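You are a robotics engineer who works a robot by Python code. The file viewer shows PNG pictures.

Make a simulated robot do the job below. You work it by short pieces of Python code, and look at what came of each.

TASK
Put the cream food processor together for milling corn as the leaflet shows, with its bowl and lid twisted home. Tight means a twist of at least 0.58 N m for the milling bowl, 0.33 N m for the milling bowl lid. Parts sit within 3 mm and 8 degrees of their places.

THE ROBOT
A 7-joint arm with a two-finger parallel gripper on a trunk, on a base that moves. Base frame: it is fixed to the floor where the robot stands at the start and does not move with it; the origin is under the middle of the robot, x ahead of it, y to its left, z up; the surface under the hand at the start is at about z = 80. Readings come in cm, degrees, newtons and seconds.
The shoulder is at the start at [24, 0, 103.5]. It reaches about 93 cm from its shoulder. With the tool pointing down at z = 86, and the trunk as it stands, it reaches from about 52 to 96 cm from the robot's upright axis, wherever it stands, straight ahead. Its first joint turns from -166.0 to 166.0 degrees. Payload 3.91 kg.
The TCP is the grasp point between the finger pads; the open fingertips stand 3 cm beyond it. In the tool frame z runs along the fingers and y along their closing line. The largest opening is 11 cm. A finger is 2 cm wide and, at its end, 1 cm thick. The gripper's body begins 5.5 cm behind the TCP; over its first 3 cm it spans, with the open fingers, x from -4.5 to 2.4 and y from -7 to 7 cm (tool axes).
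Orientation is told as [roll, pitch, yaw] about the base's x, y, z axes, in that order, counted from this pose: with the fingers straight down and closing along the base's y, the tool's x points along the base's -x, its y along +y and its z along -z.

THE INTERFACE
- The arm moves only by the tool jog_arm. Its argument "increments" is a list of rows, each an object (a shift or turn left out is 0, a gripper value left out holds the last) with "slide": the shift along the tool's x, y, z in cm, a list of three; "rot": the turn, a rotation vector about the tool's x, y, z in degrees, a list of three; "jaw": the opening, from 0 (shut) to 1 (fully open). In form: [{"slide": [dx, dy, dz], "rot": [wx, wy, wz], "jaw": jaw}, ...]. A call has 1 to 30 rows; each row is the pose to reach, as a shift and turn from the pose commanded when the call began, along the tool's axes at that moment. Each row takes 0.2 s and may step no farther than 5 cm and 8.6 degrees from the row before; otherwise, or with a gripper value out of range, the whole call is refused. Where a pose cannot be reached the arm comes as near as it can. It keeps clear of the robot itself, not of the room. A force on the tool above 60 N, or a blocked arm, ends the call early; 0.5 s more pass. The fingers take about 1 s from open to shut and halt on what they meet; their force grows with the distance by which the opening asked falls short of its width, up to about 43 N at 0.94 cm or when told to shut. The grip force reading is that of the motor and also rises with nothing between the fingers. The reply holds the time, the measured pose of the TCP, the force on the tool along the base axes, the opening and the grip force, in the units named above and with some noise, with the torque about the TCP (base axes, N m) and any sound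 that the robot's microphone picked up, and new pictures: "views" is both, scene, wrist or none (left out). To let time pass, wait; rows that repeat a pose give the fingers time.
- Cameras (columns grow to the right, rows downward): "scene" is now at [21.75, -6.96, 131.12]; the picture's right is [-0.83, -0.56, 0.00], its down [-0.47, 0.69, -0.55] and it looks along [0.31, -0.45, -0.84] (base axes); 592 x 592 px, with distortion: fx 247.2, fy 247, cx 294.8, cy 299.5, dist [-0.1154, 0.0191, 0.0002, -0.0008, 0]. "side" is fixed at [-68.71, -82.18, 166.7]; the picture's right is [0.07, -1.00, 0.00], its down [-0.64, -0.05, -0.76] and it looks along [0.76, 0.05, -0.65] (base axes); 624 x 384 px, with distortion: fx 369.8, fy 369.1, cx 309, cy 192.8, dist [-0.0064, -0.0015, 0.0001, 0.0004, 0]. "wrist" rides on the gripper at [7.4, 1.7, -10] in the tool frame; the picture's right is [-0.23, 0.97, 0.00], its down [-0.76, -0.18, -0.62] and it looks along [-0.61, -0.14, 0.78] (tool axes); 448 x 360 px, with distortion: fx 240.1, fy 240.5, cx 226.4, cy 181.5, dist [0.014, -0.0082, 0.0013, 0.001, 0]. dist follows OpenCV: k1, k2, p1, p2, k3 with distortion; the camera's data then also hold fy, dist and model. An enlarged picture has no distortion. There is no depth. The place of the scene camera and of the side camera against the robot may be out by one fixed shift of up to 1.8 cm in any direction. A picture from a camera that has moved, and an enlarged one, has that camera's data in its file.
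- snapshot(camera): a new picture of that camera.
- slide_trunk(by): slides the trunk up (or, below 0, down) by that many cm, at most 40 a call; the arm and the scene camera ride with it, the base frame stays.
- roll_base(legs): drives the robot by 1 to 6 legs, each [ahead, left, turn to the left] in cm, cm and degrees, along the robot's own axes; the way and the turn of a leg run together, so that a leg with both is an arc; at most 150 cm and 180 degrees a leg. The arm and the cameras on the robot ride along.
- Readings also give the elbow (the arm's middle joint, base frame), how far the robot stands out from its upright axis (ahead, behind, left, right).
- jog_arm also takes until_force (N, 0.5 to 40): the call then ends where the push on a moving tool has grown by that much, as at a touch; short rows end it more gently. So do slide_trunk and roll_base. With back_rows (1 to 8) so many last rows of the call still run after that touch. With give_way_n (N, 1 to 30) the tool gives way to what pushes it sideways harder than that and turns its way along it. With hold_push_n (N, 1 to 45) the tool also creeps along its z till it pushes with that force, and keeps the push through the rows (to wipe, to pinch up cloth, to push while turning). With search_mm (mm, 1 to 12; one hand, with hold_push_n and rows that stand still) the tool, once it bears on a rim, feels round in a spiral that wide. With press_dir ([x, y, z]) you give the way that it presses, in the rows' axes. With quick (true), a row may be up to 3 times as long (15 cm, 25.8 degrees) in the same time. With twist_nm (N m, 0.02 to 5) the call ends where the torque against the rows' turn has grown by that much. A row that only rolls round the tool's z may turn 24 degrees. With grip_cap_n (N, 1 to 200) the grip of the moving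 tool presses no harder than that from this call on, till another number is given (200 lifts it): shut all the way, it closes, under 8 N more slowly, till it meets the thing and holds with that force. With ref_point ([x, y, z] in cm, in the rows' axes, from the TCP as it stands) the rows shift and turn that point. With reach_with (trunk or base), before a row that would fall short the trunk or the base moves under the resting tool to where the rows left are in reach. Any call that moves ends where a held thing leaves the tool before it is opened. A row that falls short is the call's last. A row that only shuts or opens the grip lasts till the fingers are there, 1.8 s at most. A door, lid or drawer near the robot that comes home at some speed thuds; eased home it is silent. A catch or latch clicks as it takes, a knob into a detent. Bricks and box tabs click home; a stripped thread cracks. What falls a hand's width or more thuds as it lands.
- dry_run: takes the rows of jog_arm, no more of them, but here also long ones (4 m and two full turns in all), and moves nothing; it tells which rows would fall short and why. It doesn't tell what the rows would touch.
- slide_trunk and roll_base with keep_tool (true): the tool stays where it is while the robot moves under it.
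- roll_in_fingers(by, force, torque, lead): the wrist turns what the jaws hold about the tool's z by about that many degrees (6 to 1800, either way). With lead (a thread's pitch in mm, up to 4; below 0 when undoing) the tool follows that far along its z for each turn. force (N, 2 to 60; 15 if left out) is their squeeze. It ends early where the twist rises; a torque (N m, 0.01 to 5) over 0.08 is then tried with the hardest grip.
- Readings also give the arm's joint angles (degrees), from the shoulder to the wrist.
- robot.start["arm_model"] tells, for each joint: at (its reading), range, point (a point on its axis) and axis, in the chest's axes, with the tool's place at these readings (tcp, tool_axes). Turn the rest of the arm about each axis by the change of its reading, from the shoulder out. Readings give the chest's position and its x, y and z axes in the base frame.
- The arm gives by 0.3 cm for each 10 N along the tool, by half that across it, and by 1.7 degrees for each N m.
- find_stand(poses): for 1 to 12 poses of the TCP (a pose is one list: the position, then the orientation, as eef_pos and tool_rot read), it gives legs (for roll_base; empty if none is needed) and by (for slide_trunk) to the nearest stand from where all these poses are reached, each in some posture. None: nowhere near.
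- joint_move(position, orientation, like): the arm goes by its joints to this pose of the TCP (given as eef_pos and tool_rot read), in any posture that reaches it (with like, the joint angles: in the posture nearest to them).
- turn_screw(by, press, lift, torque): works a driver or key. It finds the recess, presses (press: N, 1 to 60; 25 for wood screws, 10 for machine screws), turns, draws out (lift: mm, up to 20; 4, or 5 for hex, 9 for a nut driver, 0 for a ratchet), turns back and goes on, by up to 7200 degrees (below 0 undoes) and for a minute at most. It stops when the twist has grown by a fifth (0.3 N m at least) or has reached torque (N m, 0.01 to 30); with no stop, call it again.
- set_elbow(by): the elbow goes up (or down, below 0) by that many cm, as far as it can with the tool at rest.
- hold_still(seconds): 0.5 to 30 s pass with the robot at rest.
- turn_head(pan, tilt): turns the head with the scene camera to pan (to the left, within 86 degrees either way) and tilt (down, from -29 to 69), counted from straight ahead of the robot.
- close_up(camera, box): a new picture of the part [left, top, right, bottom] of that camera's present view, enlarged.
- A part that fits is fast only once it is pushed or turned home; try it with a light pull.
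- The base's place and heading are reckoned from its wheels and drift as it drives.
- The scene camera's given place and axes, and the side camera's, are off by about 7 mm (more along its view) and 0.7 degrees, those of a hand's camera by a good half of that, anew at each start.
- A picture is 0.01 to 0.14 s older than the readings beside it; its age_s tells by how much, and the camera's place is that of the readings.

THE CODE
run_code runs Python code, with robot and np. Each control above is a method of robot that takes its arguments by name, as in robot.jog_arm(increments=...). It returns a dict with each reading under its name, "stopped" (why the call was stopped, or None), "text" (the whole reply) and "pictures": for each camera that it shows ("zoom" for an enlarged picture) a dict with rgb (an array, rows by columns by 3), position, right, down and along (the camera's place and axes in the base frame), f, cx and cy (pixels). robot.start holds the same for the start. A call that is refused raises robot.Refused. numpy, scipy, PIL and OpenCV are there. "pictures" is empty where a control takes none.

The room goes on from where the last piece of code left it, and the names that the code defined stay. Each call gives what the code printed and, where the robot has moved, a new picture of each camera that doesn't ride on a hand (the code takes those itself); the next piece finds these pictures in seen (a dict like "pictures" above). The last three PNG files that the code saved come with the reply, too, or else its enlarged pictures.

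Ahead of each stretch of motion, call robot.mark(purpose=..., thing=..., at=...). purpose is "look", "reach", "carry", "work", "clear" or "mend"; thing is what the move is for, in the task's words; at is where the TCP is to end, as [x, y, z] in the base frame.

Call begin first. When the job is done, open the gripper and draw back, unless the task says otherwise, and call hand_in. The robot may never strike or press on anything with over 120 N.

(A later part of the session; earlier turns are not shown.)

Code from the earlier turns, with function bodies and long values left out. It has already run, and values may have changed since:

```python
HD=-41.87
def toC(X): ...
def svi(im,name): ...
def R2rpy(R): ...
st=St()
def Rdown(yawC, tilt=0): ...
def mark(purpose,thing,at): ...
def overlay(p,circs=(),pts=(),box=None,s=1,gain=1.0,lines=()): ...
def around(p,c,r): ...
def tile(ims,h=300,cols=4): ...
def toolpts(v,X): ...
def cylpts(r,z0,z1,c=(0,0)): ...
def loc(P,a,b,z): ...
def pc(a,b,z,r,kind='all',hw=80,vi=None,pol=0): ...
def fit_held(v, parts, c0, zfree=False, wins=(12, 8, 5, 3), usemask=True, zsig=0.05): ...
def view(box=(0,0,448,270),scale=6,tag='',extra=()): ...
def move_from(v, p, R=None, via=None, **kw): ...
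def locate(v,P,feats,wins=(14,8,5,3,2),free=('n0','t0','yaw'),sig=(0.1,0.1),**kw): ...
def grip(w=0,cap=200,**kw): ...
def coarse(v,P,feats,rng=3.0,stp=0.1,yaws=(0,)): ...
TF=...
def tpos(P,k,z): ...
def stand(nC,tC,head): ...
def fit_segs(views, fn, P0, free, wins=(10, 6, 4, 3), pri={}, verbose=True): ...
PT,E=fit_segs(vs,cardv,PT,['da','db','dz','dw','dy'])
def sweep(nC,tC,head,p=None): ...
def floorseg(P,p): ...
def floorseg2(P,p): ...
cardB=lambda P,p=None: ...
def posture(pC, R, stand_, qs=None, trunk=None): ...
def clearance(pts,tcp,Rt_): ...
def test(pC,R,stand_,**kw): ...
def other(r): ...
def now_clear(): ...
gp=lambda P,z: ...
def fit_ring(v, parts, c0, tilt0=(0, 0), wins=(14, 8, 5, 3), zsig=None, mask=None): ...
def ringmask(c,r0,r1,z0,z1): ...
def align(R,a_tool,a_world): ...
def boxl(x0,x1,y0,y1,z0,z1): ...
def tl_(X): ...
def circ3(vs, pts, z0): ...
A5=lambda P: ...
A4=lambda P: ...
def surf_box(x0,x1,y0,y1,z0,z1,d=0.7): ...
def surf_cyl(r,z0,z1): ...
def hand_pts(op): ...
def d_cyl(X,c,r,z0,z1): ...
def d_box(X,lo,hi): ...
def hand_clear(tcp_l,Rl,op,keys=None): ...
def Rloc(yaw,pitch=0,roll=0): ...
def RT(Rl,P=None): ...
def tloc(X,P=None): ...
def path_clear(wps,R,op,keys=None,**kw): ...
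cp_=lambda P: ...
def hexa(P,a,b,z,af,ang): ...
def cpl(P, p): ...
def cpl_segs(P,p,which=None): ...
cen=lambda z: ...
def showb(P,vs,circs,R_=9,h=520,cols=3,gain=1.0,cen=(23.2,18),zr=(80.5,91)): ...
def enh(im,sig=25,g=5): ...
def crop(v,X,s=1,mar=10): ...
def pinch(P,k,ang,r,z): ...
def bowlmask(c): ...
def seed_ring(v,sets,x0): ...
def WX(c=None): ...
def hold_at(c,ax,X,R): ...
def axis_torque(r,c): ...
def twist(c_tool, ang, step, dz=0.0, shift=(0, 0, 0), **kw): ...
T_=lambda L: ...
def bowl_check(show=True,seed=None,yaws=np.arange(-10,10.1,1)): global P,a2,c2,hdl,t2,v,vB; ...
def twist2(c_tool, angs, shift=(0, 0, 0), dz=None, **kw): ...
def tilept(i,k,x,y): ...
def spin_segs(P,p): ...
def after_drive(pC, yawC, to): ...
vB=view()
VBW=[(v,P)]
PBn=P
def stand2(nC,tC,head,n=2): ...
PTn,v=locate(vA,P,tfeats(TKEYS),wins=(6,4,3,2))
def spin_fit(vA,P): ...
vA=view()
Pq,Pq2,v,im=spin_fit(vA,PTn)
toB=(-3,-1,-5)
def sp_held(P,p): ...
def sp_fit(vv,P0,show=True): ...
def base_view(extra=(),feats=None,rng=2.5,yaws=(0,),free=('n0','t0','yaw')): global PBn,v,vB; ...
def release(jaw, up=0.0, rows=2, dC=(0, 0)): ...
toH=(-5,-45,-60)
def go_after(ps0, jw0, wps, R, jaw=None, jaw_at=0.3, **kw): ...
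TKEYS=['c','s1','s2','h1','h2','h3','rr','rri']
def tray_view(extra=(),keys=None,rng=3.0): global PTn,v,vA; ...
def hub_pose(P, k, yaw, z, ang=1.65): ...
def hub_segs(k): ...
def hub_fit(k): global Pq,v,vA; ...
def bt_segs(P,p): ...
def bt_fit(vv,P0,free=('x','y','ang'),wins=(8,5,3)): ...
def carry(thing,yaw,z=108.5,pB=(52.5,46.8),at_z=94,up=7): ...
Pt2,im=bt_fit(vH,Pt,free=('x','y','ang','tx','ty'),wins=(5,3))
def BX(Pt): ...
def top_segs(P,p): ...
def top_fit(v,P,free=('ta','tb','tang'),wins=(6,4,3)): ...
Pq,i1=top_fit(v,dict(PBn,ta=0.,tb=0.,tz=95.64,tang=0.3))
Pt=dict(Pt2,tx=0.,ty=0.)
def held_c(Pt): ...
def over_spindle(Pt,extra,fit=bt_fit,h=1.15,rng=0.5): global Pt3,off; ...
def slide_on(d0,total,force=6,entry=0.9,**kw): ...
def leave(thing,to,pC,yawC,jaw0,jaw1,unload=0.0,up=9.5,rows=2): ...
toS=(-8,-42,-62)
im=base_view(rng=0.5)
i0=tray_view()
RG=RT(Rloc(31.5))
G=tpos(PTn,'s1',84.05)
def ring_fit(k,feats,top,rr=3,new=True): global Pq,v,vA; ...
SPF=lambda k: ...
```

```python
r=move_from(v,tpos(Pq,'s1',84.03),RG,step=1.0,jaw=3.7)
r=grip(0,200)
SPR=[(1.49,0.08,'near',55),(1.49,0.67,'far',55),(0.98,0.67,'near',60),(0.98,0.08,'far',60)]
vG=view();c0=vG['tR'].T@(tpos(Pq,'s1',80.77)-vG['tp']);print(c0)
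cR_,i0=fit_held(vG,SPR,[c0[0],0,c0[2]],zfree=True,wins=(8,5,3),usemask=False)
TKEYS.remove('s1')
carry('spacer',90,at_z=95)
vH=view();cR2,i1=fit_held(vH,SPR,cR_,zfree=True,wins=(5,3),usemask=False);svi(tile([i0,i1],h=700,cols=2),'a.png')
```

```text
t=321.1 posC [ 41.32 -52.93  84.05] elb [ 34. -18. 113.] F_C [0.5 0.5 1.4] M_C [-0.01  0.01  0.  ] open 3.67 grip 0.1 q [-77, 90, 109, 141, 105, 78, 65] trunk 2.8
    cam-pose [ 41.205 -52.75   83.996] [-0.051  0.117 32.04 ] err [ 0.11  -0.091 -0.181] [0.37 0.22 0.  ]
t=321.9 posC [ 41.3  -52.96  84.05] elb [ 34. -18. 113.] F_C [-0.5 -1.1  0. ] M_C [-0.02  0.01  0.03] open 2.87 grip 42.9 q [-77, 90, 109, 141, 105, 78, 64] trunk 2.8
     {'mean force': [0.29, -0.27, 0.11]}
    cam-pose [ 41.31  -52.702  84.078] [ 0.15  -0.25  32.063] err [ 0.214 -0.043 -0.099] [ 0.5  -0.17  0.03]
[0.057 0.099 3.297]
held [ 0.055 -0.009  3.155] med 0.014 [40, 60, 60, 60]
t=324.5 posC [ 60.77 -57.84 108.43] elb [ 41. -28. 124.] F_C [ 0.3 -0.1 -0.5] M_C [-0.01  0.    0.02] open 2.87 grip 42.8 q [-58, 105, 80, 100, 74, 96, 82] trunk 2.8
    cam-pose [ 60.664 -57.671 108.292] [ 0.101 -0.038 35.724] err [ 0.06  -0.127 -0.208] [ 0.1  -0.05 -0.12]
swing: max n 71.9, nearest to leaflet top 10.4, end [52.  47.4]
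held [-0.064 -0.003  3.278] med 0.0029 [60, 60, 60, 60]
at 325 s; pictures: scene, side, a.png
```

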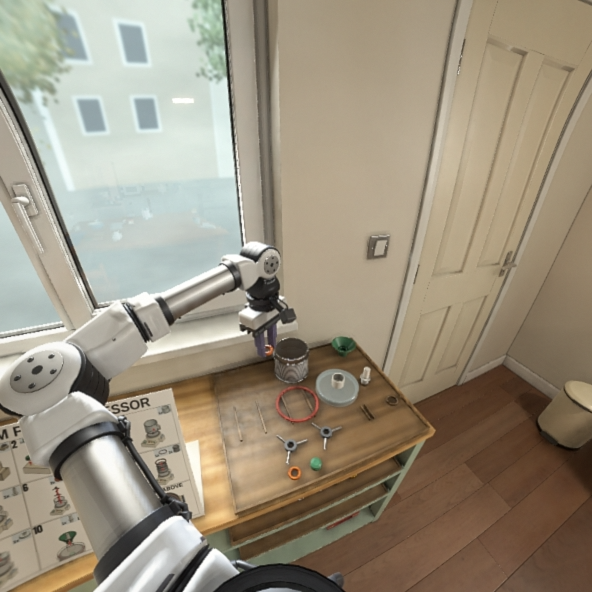

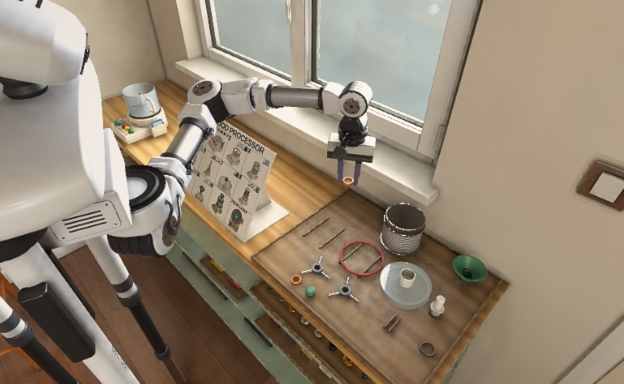

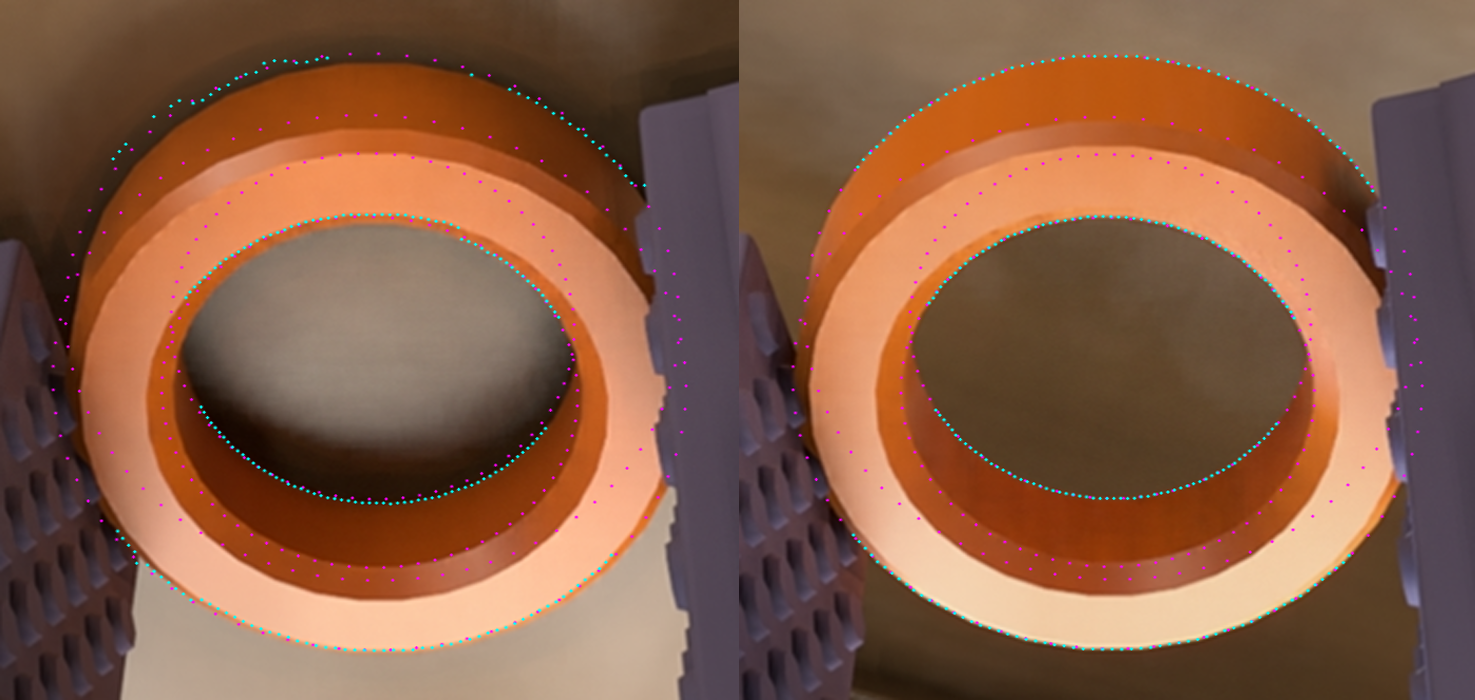

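```python
r=stand(*toB)
def RXm(c): return [cylpts(1.6,c[2]-0.85,c[2]+0.05,c[:2])]
i0=base_view(RXm(cR2),yaws=(-0.7,0,0.7))
RB=RT(Rloc(90),PBn);tp=loc(PBn,0,0,96.15)-RB@cR2
r=move_from(v,tp,RB,via=[tp+[0,0,4]],step=3.0)
def tip_fit(v,P,hw=85):
    vv=dict(v,mask=None);Pq,v2=locate(vv,dict(P,ta=0.,tb=0.),[pc('ta','tb',96.58,0.4,'far',hw)],wins=(8,5,3),free=('ta','tb'),sig=(0.001,0.001),verbose=False);print('tip at',round(Pq['ta'],3),round(Pq['tb'],3));return Pq,v2['E']
def over_ring(c,parts=None,hw=85):
    global off,cR3,Pq
    im=base_view(RXm(c),rng=0.5);cR3,_=fit_held(vB,SPR if parts is None else parts,c,wins=(4,3),usemask=False)
    off=tloc(toolpts(v,cR3),PBn);print('foot at',off,R2rpy(v['tR'])-[0,0,HD+PBn['yaw']])
    Pq,E=tip_fit(v,PBn,hw)
    return overlay(v,[(loc(PBn,Pq['ta'],Pq['tb'],96.58),0.4),(loc(PBn,0,0,96.64),0.3)],E,lines=[np.array(s) for s in hexa(PBn,0,0,95.66,1.61,0)],box=around(v,loc(PBn,0,0,95),4.2),s=1.3)
svi(over_ring(cR2),'a.png')
```

```text
peak n 0.2
t=328.4 posC [ 49.11  49.11 108.28] elb [ 13.  50. 124.] F_C [ 0.2 -0.4 -0.2] M_C [-0.02 -0.01  0.  ] open 2.87 grip 42.9 q [-58, 105, 81, 100, 74, 97, 82] trunk 2.8
    cam-pose [ 49.036  49.382 108.388] [ 0.374 -0.303 91.293] err [ 0.138 -0.021 -0.209] [ 0.09  0.05 -0.12]
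baseC [-6.187  0.954] -4.7
coarse [ 3.47 -0.8  -0.1   0.  ]
{'n0': 49.029, 't0': 49.101, 'yaw': 1.572} 
D [[0.0, 0.0, -0.05, -0.07, -0.1, -0.0]] G [] mount  med 0.0098 378
t=329.5 posC [49.05 49.01 99.26] elb [ 13.  51. 120.] F_C [-1.  -0.4  0.3] M_C [-0.01  0.01 -0.03] open 2.87 grip 42.5 q [-59, 99, 88, 104, 81, 90, 80] trunk 2.8
    cam-pose [49.01  48.986 99.403] [ 0.158  0.095 91.382] err [ 0.151 -0.182 -0.331] [ 0.05  0.13 -0.31]
coarse [ 3.3 -0.  -0.   0. ]
{'n0': 48.988, 't0': 49.103, 'yaw': 1.716} 
D [[0.0, 0.0, 0.0, -0.01, -0.09, -0.0]] G [] mount  med 0.0075 376
held [-0.061 -0.003  3.278] med 0.0048 [60, 60, 58, 60]
foot at [ 0.034 -0.049 96.069] [ 0.085  0.046 89.666]
tip at 0.003 -0.015
at 329 s; pictures: scene, side, a.png
```

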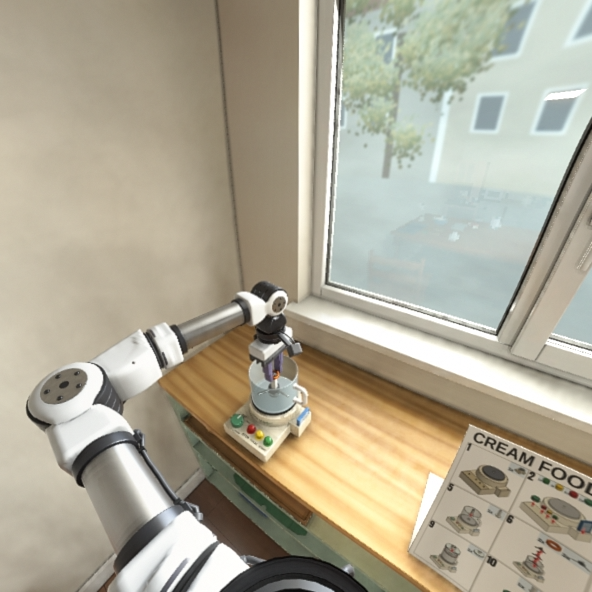

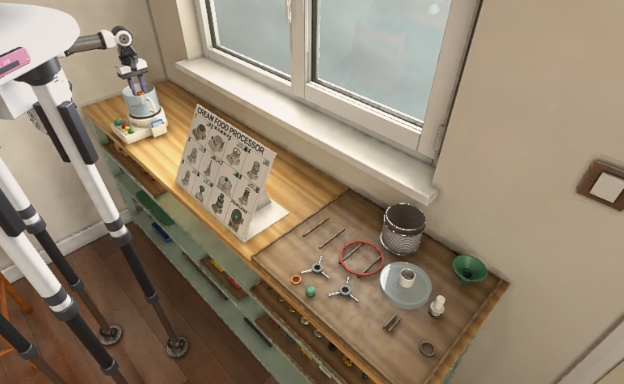

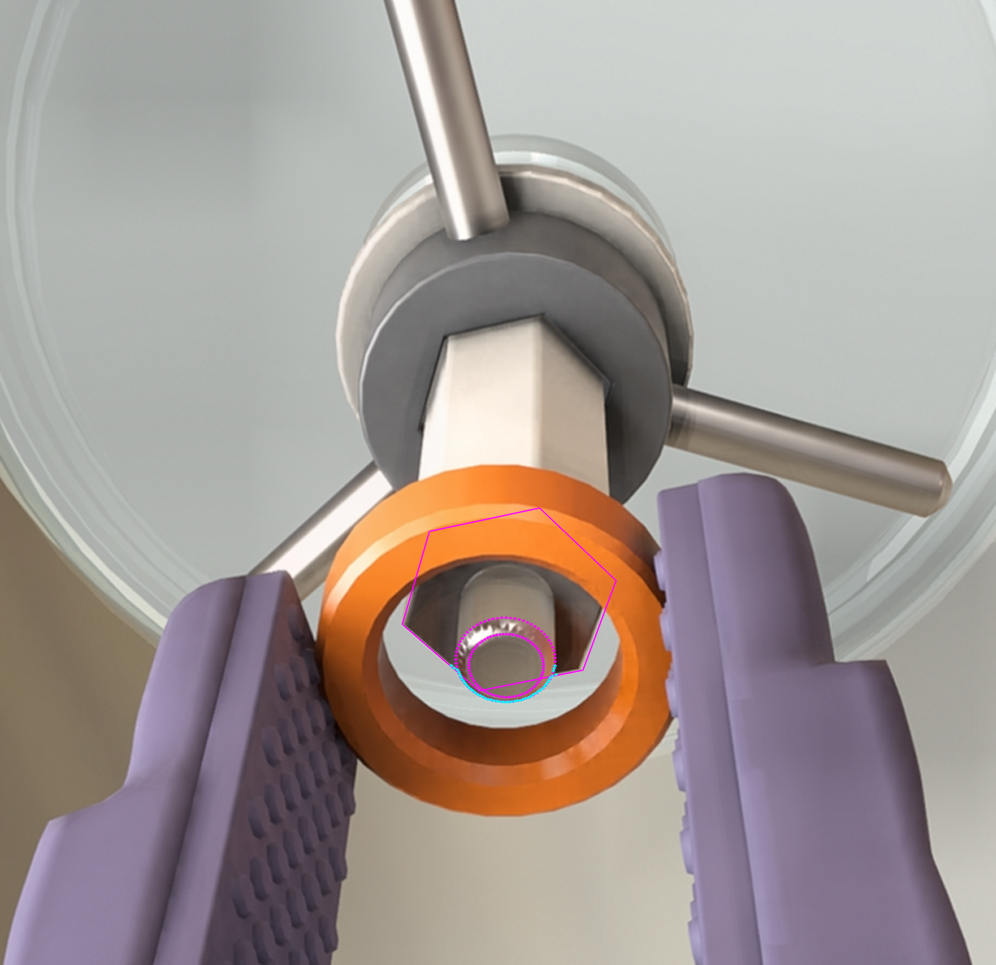

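```python
d=loc(PBn,Pq['ta'],Pq['tb'],0)-loc(PBn,off[0],off[1],0)
r=slide_on(d,off[2]-91.8,force=5)
svi(over_ring(cR2),'a.png')
```

```text
t=333.8 posC [48.99 49.07 95.04] elb [ 13.  51. 117.] F_C [-0.2 -0.6  0.4] M_C [-0.03 -0.01 -0.03] open 2.87 grip 42.9 q [-59, 96, 92, 105, 85, 87, 80] trunk 2.8
   STOP: stopped in row 19: the force on the tool changed by as much as was asked; the commanded pose now lies on the row's line, as far along as the tool got {}
    cam-pose [48.949 49.065 95.305] [ 0.115  0.092 91.232] err [0. 0. 0.] [0. 0. 0.]
None
coarse [ 2.95 -0.   -0.    0.  ]
{'n0': 48.981, 't0': 49.104, 'yaw': 1.595} 
D [[0.0, -0.0, -0.03, 0.02, -0.05, 0.0]] G [] mount  med 0.0058 313
held [-0.061  0.     3.278] med 0.0036 [60, 25, 51, 11]
foot at [-0.021  0.022 91.893] [ 0.09   0.04  89.637]
tip at 0.015 -0.004
at 334 s; pictures: scene, side, a.png
```

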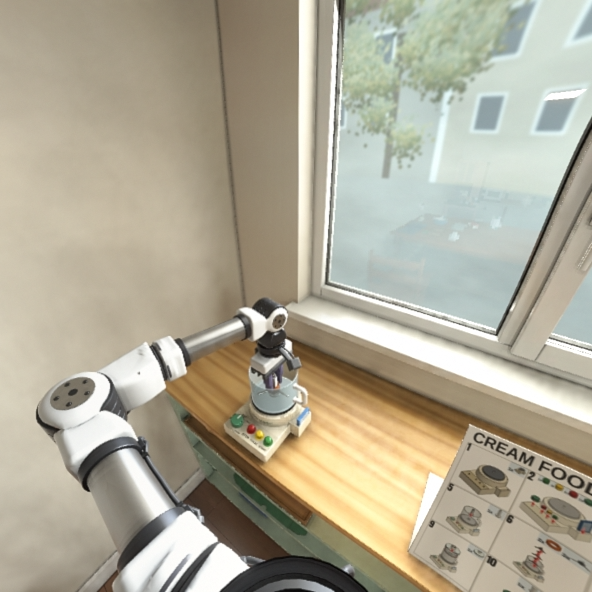

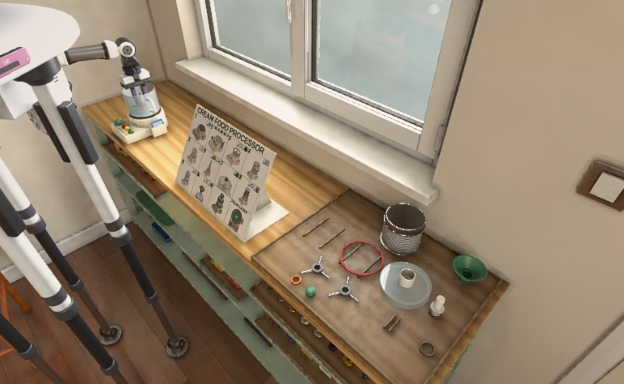

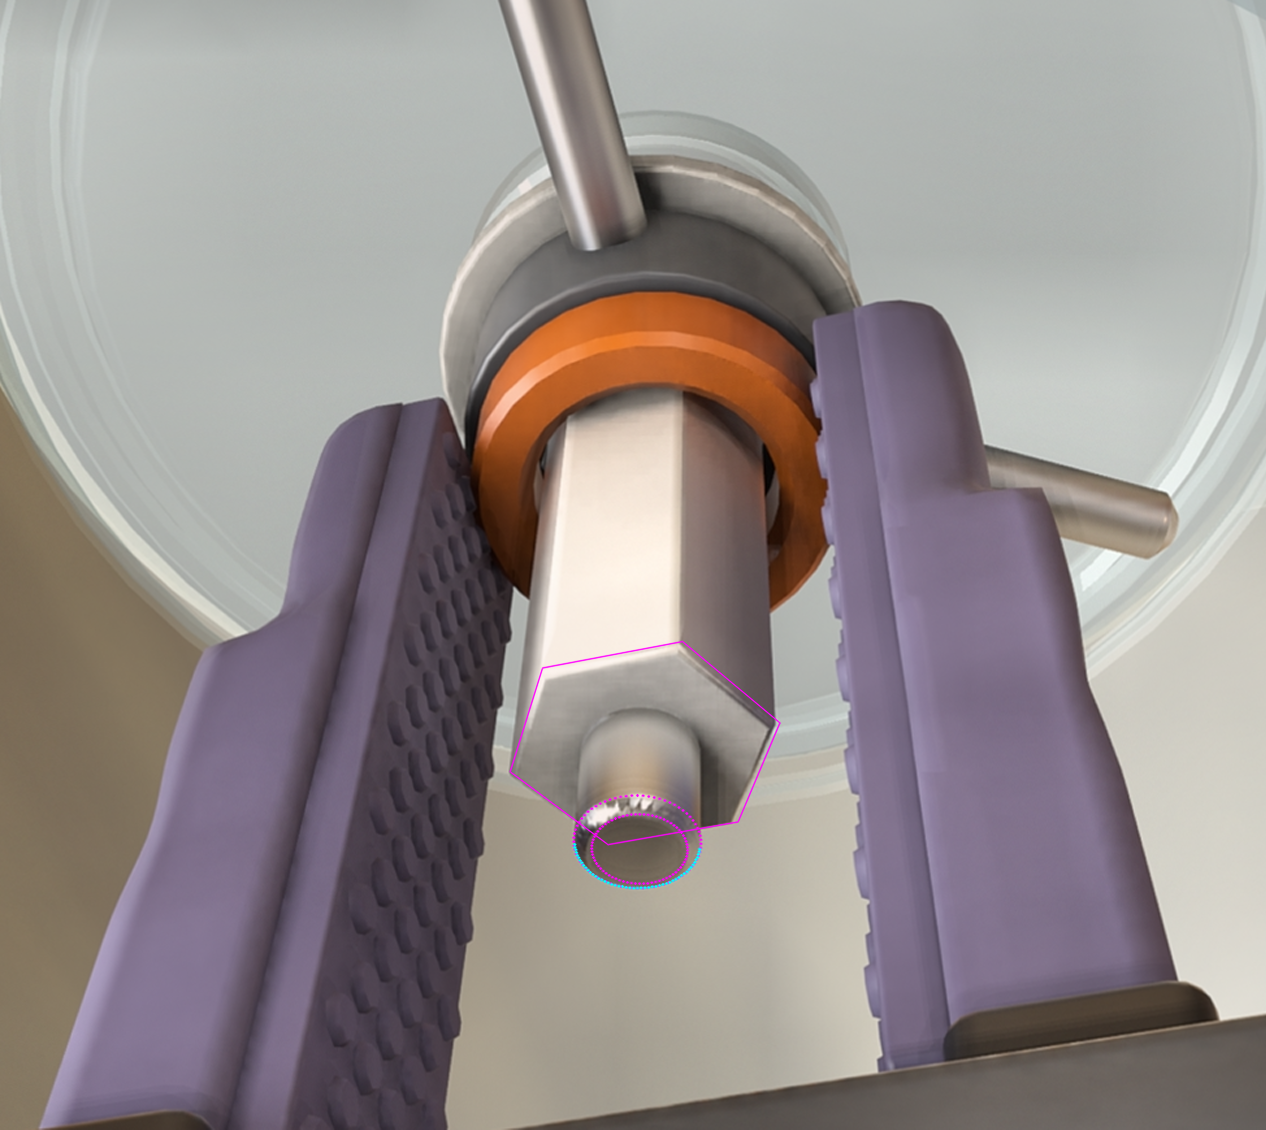

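```python
leave('spacer',toH,[52.5,-62.5,112.5],92,4.0,4.6)
mark('reach','beater',tpos(PTn,'h2',84.15))
r=stand(*toH)
i0=tray_view();svi(i0,'a.png')
G,RG=hub_pose(PTn,'h2',90,84.15)
r=move_from(v,G+[0,0,1.9],RG,via=[G+[0,0,9]],step=3.8);now_clear()
def hub_fit(k):
    global vA,v,Pq
    vA=view();F_=[pc(k+'a',k+'b',81.93,1.568,'far',100),pc(k+'a',k+'b',80.8,1.568,'near',70)]
    Pc_=coarse(vA,PTn,F_,rng=0.7,stp=0.04)
    Pq,v=locate(vA,Pc_,F_[:1],wins=(5,4,3),free=('n0','t0'),sig=(0.02,0.02),n=80)
    Pq2,E=fit_segs([v],hub_segs(k),dict(Pq,haf=1.73,hang=1.5),[k+'a',k+'b','haf','hang'],wins=(5,3))
    Pq['hang']=Pq2['hang'];print('tcp from part',toC(v['tp']-tpos(Pq,k,0)))
    return overlay(v,[(tpos(Pq,k,81.93),1.568),(tpos(Pq,k,80.78),1.568)],v['E'],lines=[np.array(s) for s in hub_segs(k)(Pq2,v)],box=around(v,tpos(Pq,k,82.5),5),s=0.9)
svi(hub_fit('h2'),'b.png')
```

```text
t=337.4 posC [ 41.    38.19 112.29] elb [  6.  47. 129.] F_C [-0.9  0.4 -1. ] M_C [-0.02  0.01  0.  ] open 4.55 grip 0.1 q [-71, 113, 70, 123, 60, 93, 13] trunk 2.8
    cam-pose [ 40.913  38.259 112.326] [  0.09   -0.142 146.89 ] err [-0.009 -0.035 -0.174] [0.11 0.12 0.19]
swing: max n 60.7, nearest to leaflet top 0.2, end [ 52.7 -61.9]
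peak n 1.4
t=341.5 posC [ 49.54 -58.84 112.16] elb [ 37. -25. 129.] F_C [-0.8 -0.6 -0.4] M_C [ 0.04 -0.02 -0.02] open 4.55 grip 0.1 q [-71, 113, 70, 123, 60, 93, 13] trunk 2.7
    cam-pose [ 49.606 -58.916 112.254] [ 0.127 -0.137 92.559] err [-0.034 -0.014 -0.174] [ 0.17 -0.02  0.19]
baseC [ -8.34 -42.43] -59.3
coarse [ 2.9 -0.3 -0.4  0. ]
{'n0': 51.56, 't0': -70.045, 'yaw': 0.301} 
D [[0.0, -0.0, 0.07, -0.11, -0.06, 0.0]] G [] mount  med 0.0085 299
t=343.6 posC [ 48.21 -60.55  85.99] elb [ 42. -26. 115.] F_C [ 0.1 -0.1 -0.2] M_C [-0.02 -0.04  0.  ] open 4.55 grip 0.1 q [-63, 94, 105, 131, 97, 77, 2] trunk 2.7
    cam-pose [ 48.248 -60.467  85.915] [ 0.265 -0.257 92.085] err [-0.159  0.016 -0.272] [ 0.43 -0.05  0.33]
clear {'upper': 8.6, 'fore': 6.1, 'hand': 16.0, 'cam': 28.2}
coarse [ 3.64 -0.14 -0.14  0.  ]
{'n0': 51.42, 't0': -70.185} 
D [[0.0, -0.0, 0.01, 0.0, 0.0, -0.0]] G [] mount  med 0.0036 80
{'h2a': -3.171, 'h2b': 10.192, 'haf': 1.723, 'hang': 1.497} med px 0.31 88
tcp from part [ 0.048 -0.475 85.951]
at 344 s; pictures: scene, side, a.png, b.png
```

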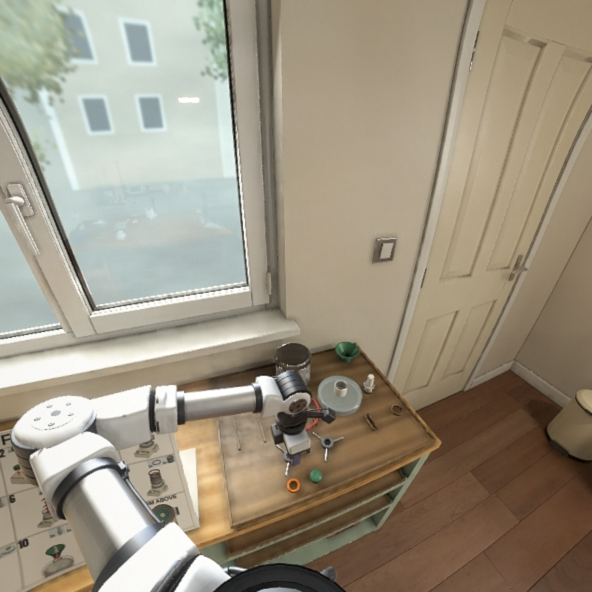

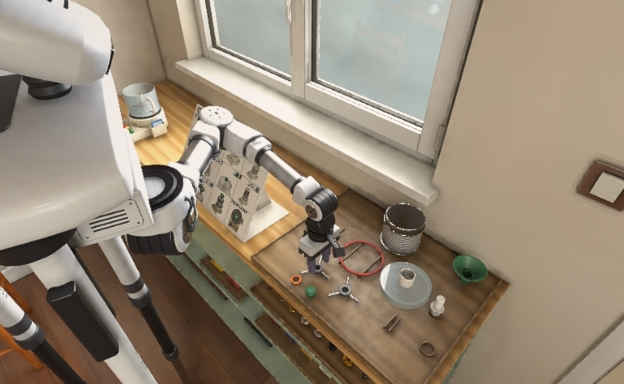

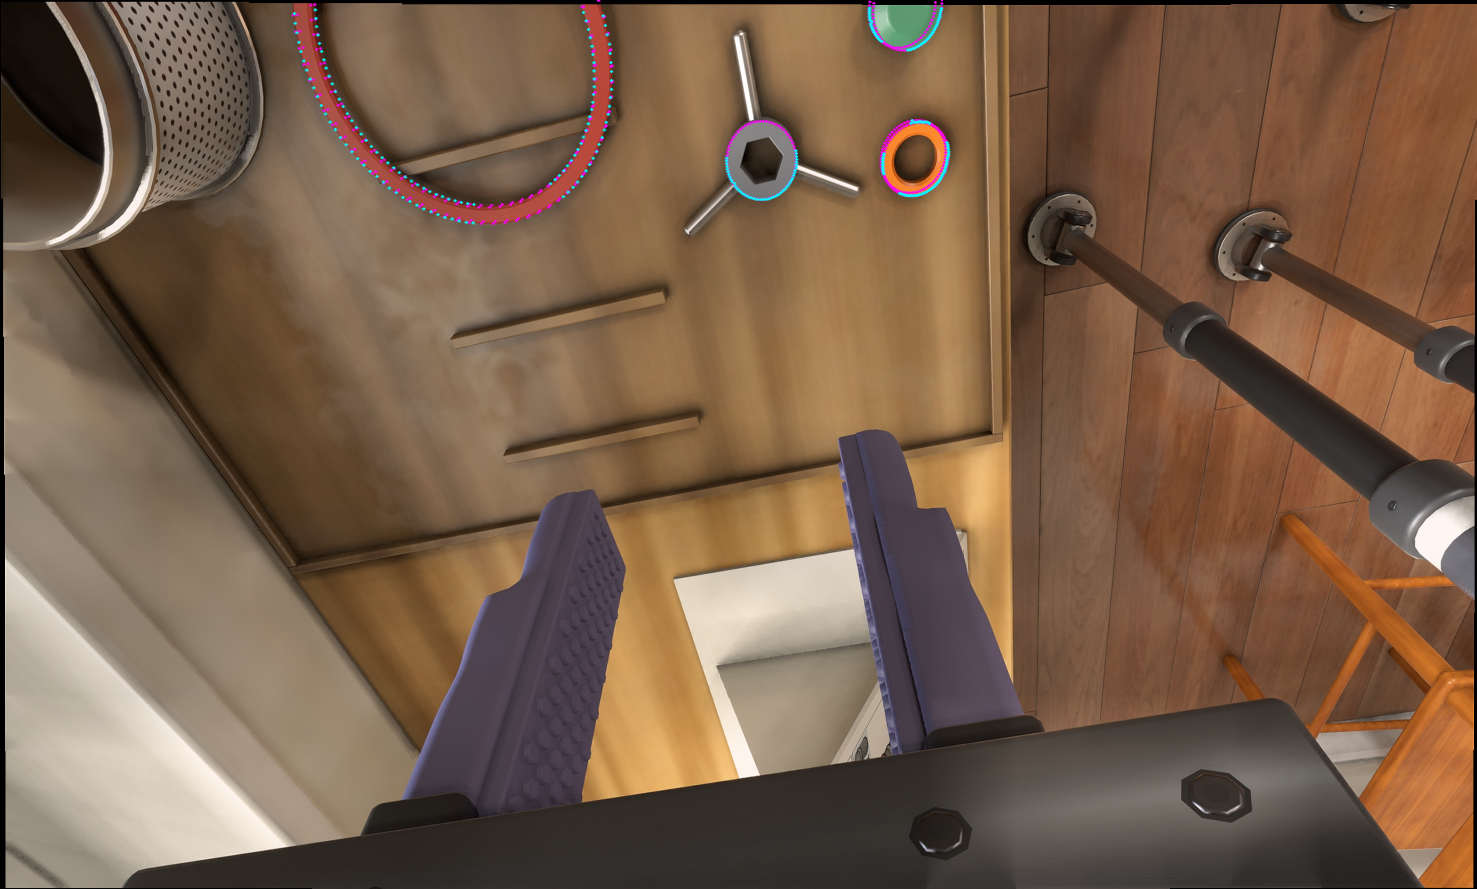

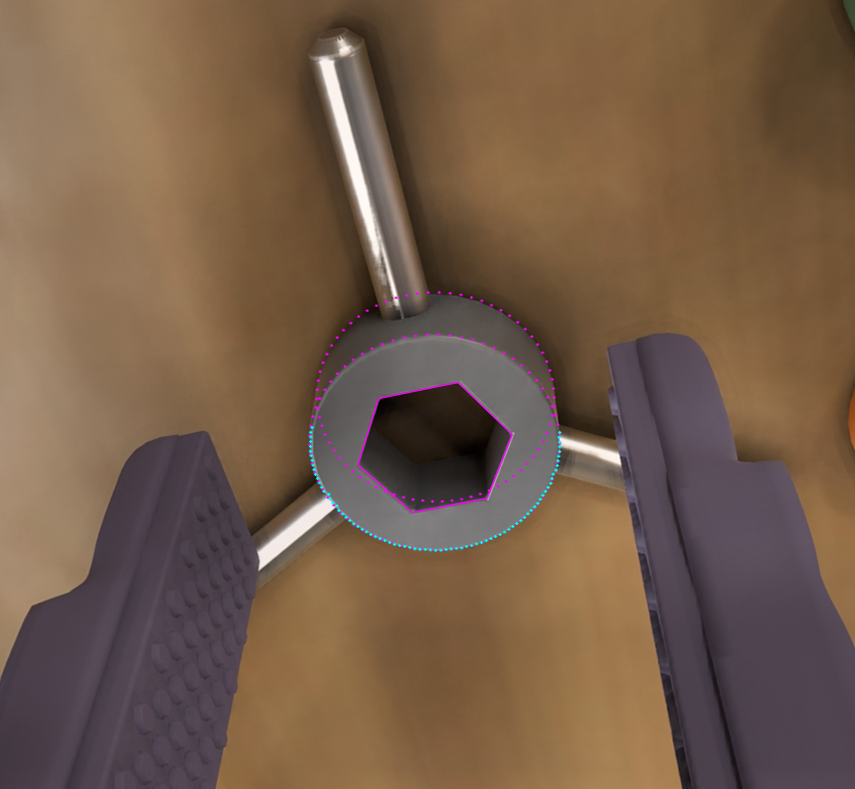

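```python
def take_beater(k):
    global Pt,Pt2,vG,vH
    G,RG=hub_pose(Pq,k,90,84.12,Pq['hang'])
    r=move_from(v,G,RG,step=1.0,jaw=4.0)
    r=grip(0,200)
    vG=view();c0=vG['tR'].T@(tpos(Pq,k,81.93)-vG['tp']);print(c0)
    Pt,i0=bt_fit(vG,dict(x=c0[0],y=0.,z=c0[2],tx=0.,ty=0.,ang=0.),free=('x','y','z','ang'),wins=(14,8,5,3))
    if not 3.0<st.open<3.2: svi(i0,'a.png');return
    TKEYS.remove(k);carry('beater',90,at_z=96)
    vH=view();Pt2,i1=bt_fit(vH,Pt,free=('x','y','z','ang'),wins=(5,3));svi(tile([i0,i1],h=700,cols=2),'a.png')
take_beater('h2')
```

```text
t=344.5 posC [ 48.2  -60.73  84.13] elb [ 43. -27. 114.] F_C [ 0.6 -0.4  0.4] M_C [0.   0.03 0.01] open 3.95 grip 0.2 q [-62, 92, 107, 131, 100, 75, 2] trunk 2.7
    cam-pose [ 48.119 -60.586  84.294] [-0.292 -0.116 91.511] err [-0.258  0.002 -0.062] [ 0.32 -0.34  0.04]
t=345.5 posC [ 48.21 -60.7   84.15] elb [ 42. -26. 114.] F_C [0.3 0.1 0.4] M_C [-0.01  0.02 -0.01] open 3.04 grip 43.2 q [-63, 92, 107, 131, 100, 75, 2] trunk 2.7
     {'mean force': [0.18, 0.19, 0.12]}
    cam-pose [ 48.275 -60.595  84.184] [-0.026  0.367 91.639] err [-0.102 -0.007 -0.172] [0.13 0.17 0.17]
[-0.627  0.047  2.236]
{'x': -0.692, 'y': -0.006, 'z': 2.244, 'ang': 0.998} med px 0.38 354
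t=347.9 posC [ 62.78 -59.42 108.46] elb [ 43. -29. 123.] F_C [-1.   0.8  0. ] M_C [-0.01  0.01 -0.02] open 3.04 grip 43.2 q [-58, 104, 79, 101, 74, 97, 80] trunk 2.7
    cam-pose [ 62.744 -59.35  108.412] [-0.079 -0.073 37.027] err [-0.106  0.271 -0.088] [-0.08 -0.07  0.03]
swing: max n 73.4, nearest to leaflet top 11.2, end [52.2 47.1]
{'x': -0.69, 'y': -0.008, 'z': 2.238, 'ang': -0.291} med px 0.27 353
at 348 s; pictures: scene, side, a.png
```

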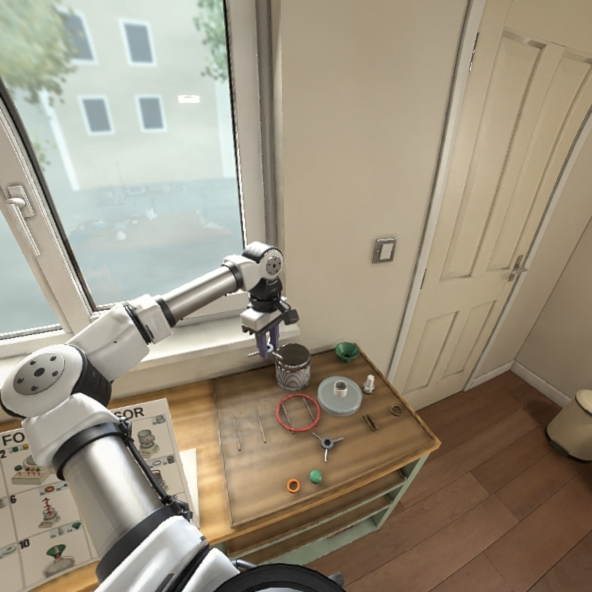

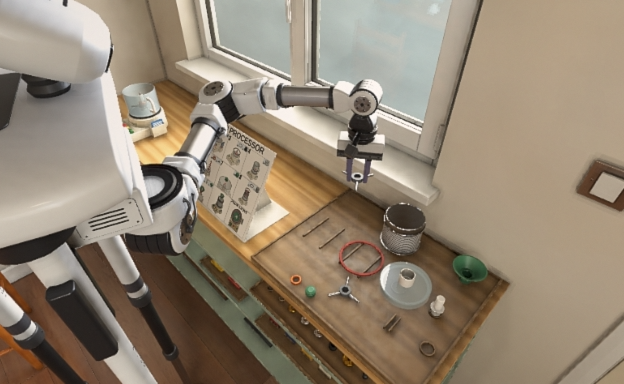

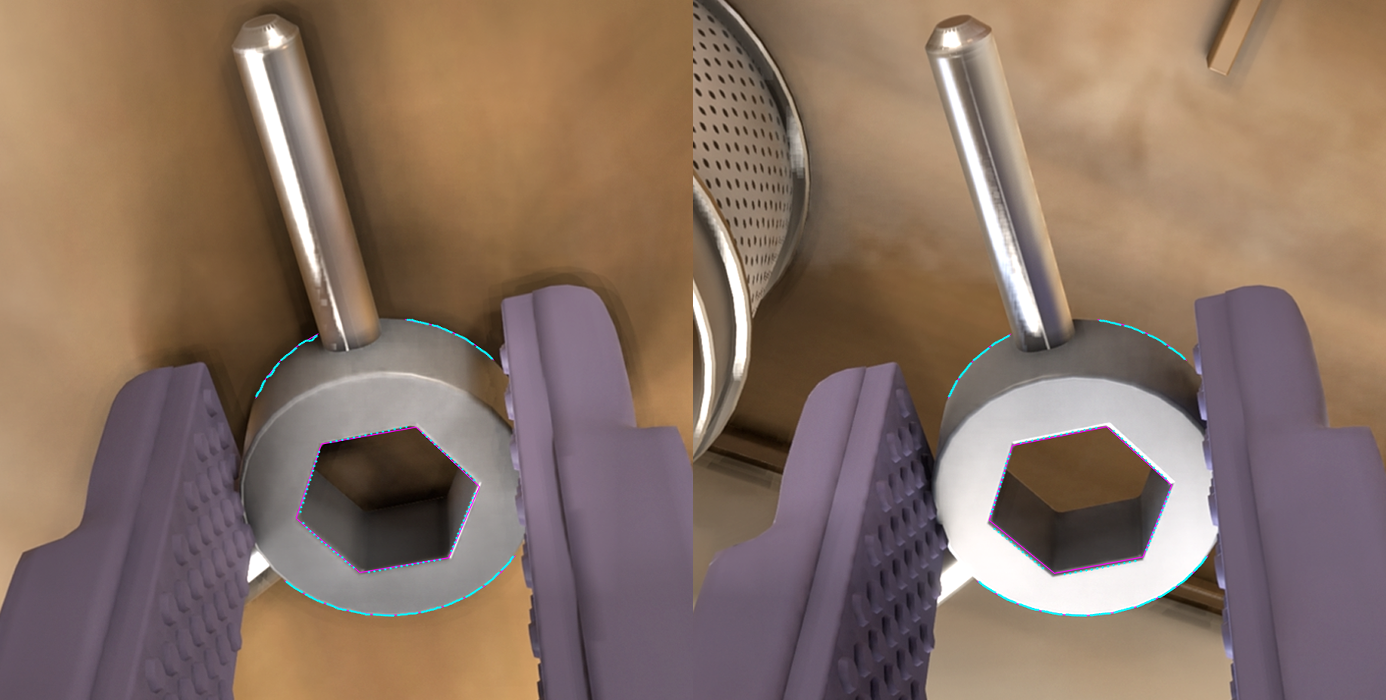

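```python
def beater_hover():
    global Pt,Pq
    r=stand(*toB);Pt=dict(Pt2)
    i0=base_view(BX(Pt),yaws=(-0.7,0,0.7))
    RB=RT(Rloc(90.1),PBn);tp=loc(PBn,0,0,96.15+1.15)-RB@held_c(Pt)
    r=move_from(v,tp,RB,via=[tp+[0,0,4]],step=3.0)
    im=over_spindle(Pt,BX(Pt));Pq,E=tip_fit(v,PBn,70)
    svi(overlay(v,[(loc(PBn,Pq['ta'],Pq['tb'],96.58),0.4)],E,lines=[np.array(s) for s in hexa(PBn,0,0,95.66,1.61,0)],box=around(v,loc(PBn,0,0,95),5),s=1.1),'a.png')
beater_hover()
```

```text
peak n 1.3
t=351.7 posC [ 49.14  48.65 108.51] elb [ 13.  51. 123.] F_C [-0.4  1.2 -0.2] M_C [ 0.01 -0.01  0.02] open 3.04 grip 43.0 q [-58, 104, 79, 101, 74, 97, 80] trunk 2.7
    cam-pose [ 49.031  48.871 108.392] [-0.13   0.013 91.493] err [-0.282  0.071 -0.088] [ 0.   -0.11  0.03]
baseC [-6.065  1.493] -5.0
coarse [ 3.72  0.   -0.1   0.  ]
{'n0': 48.988, 't0': 49.012, 'yaw': 1.759} 
D [[0.0, 0.0, -0.01, -0.08, -0.12, -0.0]] G [] mount  med 0.0104 399
t=352.9 posC [49.18 48.08 99.55] elb [ 13.  51. 119.] F_C [-1.   0.4 -0.6] M_C [-0.01  0.01  0.  ] open 3.04 grip 42.8 q [-59, 98, 87, 106, 82, 90, 78] trunk 2.7
    cam-pose [49.163 48.244 99.644] [-0.028 -0.099 91.857] err [-0.076 -0.093  0.052] [-0.01 -0.32  0.03]
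coarse [ 3.41 -0.   -0.    0.  ]
{'n0': 49.036, 't0': 49.004, 'yaw': 1.763} 
D [[0.0, -0.0, -0.01, 0.02, -0.07, -0.0]] G [] mount  med 0.0063 390
{'x': -0.685, 'y': -0.007, 'ang': 0.345} med px 0.42 350
part top at [ 0.116 -0.139 97.364] foot 96.21 [-0.069 -0.157 90.094]
tip at 0.005 -0.014
at 353 s; pictures: scene, side, a.png
```

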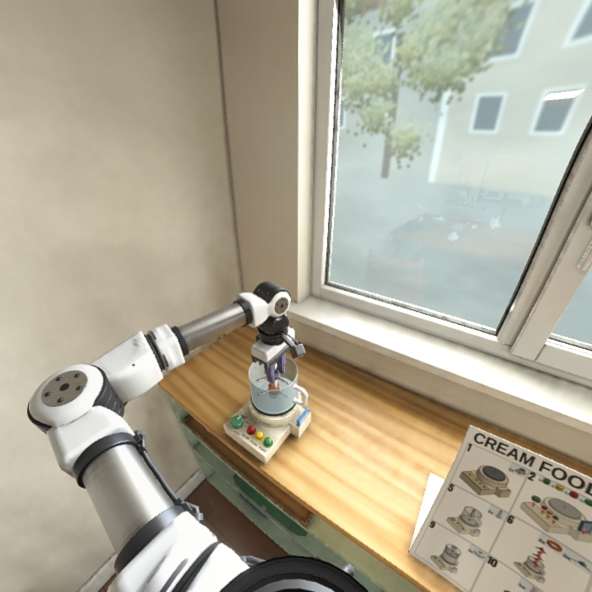

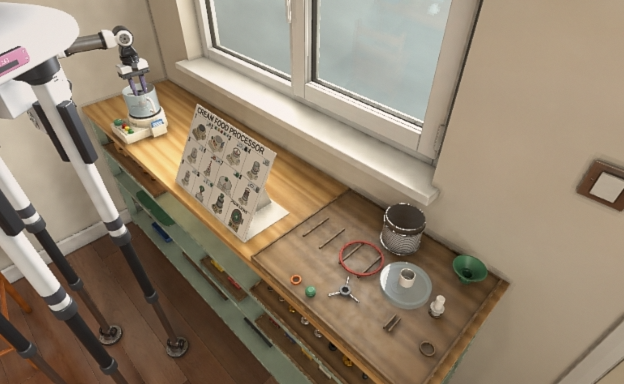

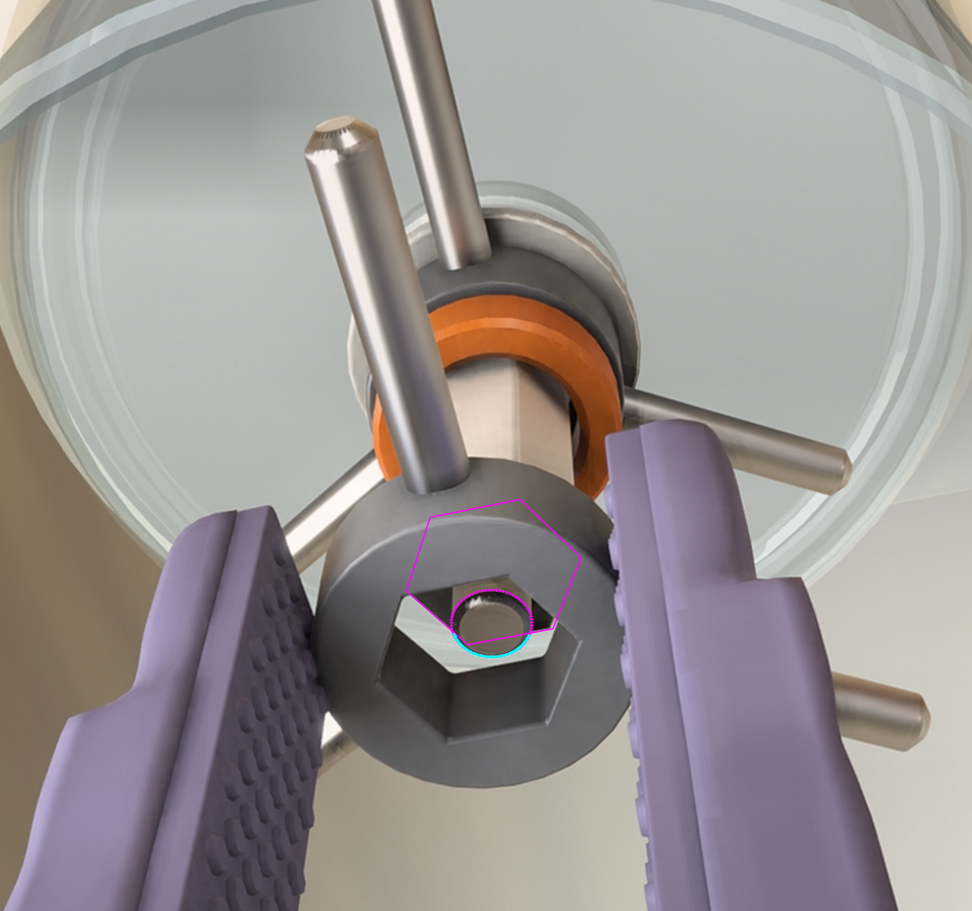

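```python
d=loc(PBn,Pq['ta'],Pq['tb'],0)-loc(PBn,off[0],off[1],0)
r=slide_on(d,off[2]-1.15-92.6,entry=1.05)
svi(over_spindle(Pt,BX(Pt)),'a.png')
```

```text
t=356.9 posC [48.91 48.3  96.05] elb [ 13.  51. 117.] F_C [ 0.7 -0.3  1.4] M_C [-0.04  0.   -0.02] open 3.04 grip 43.4 q [-59, 96, 90, 106, 85, 88, 77] trunk 2.7
   STOP: stopped in row 17: the force on the tool changed by as much as was asked; the commanded pose now lies on the row's line, as far along as the tool got {}
    cam-pose [49.122 48.338 96.122] [ 0.02  -0.019 91.886] err [0. 0. 0.] [0. 0. 0.]
None
coarse [ 2.84 -0.1   0.1   0.  ]
{'n0': 48.947, 't0': 49.056, 'yaw': 1.765} 
D [[0.0, 0.0, -0.03, 0.04, -0.1, -0.0]] G [] mount  med 0.0062 341
{'x': -0.69, 'y': 0.006, 'ang': -1.989} med px 0.65 290
part top at [ 0.062 -0.041 93.825] foot 92.67 [-0.029 -0.114 90.121]
at 357 s; pictures: scene, side, a.png
```

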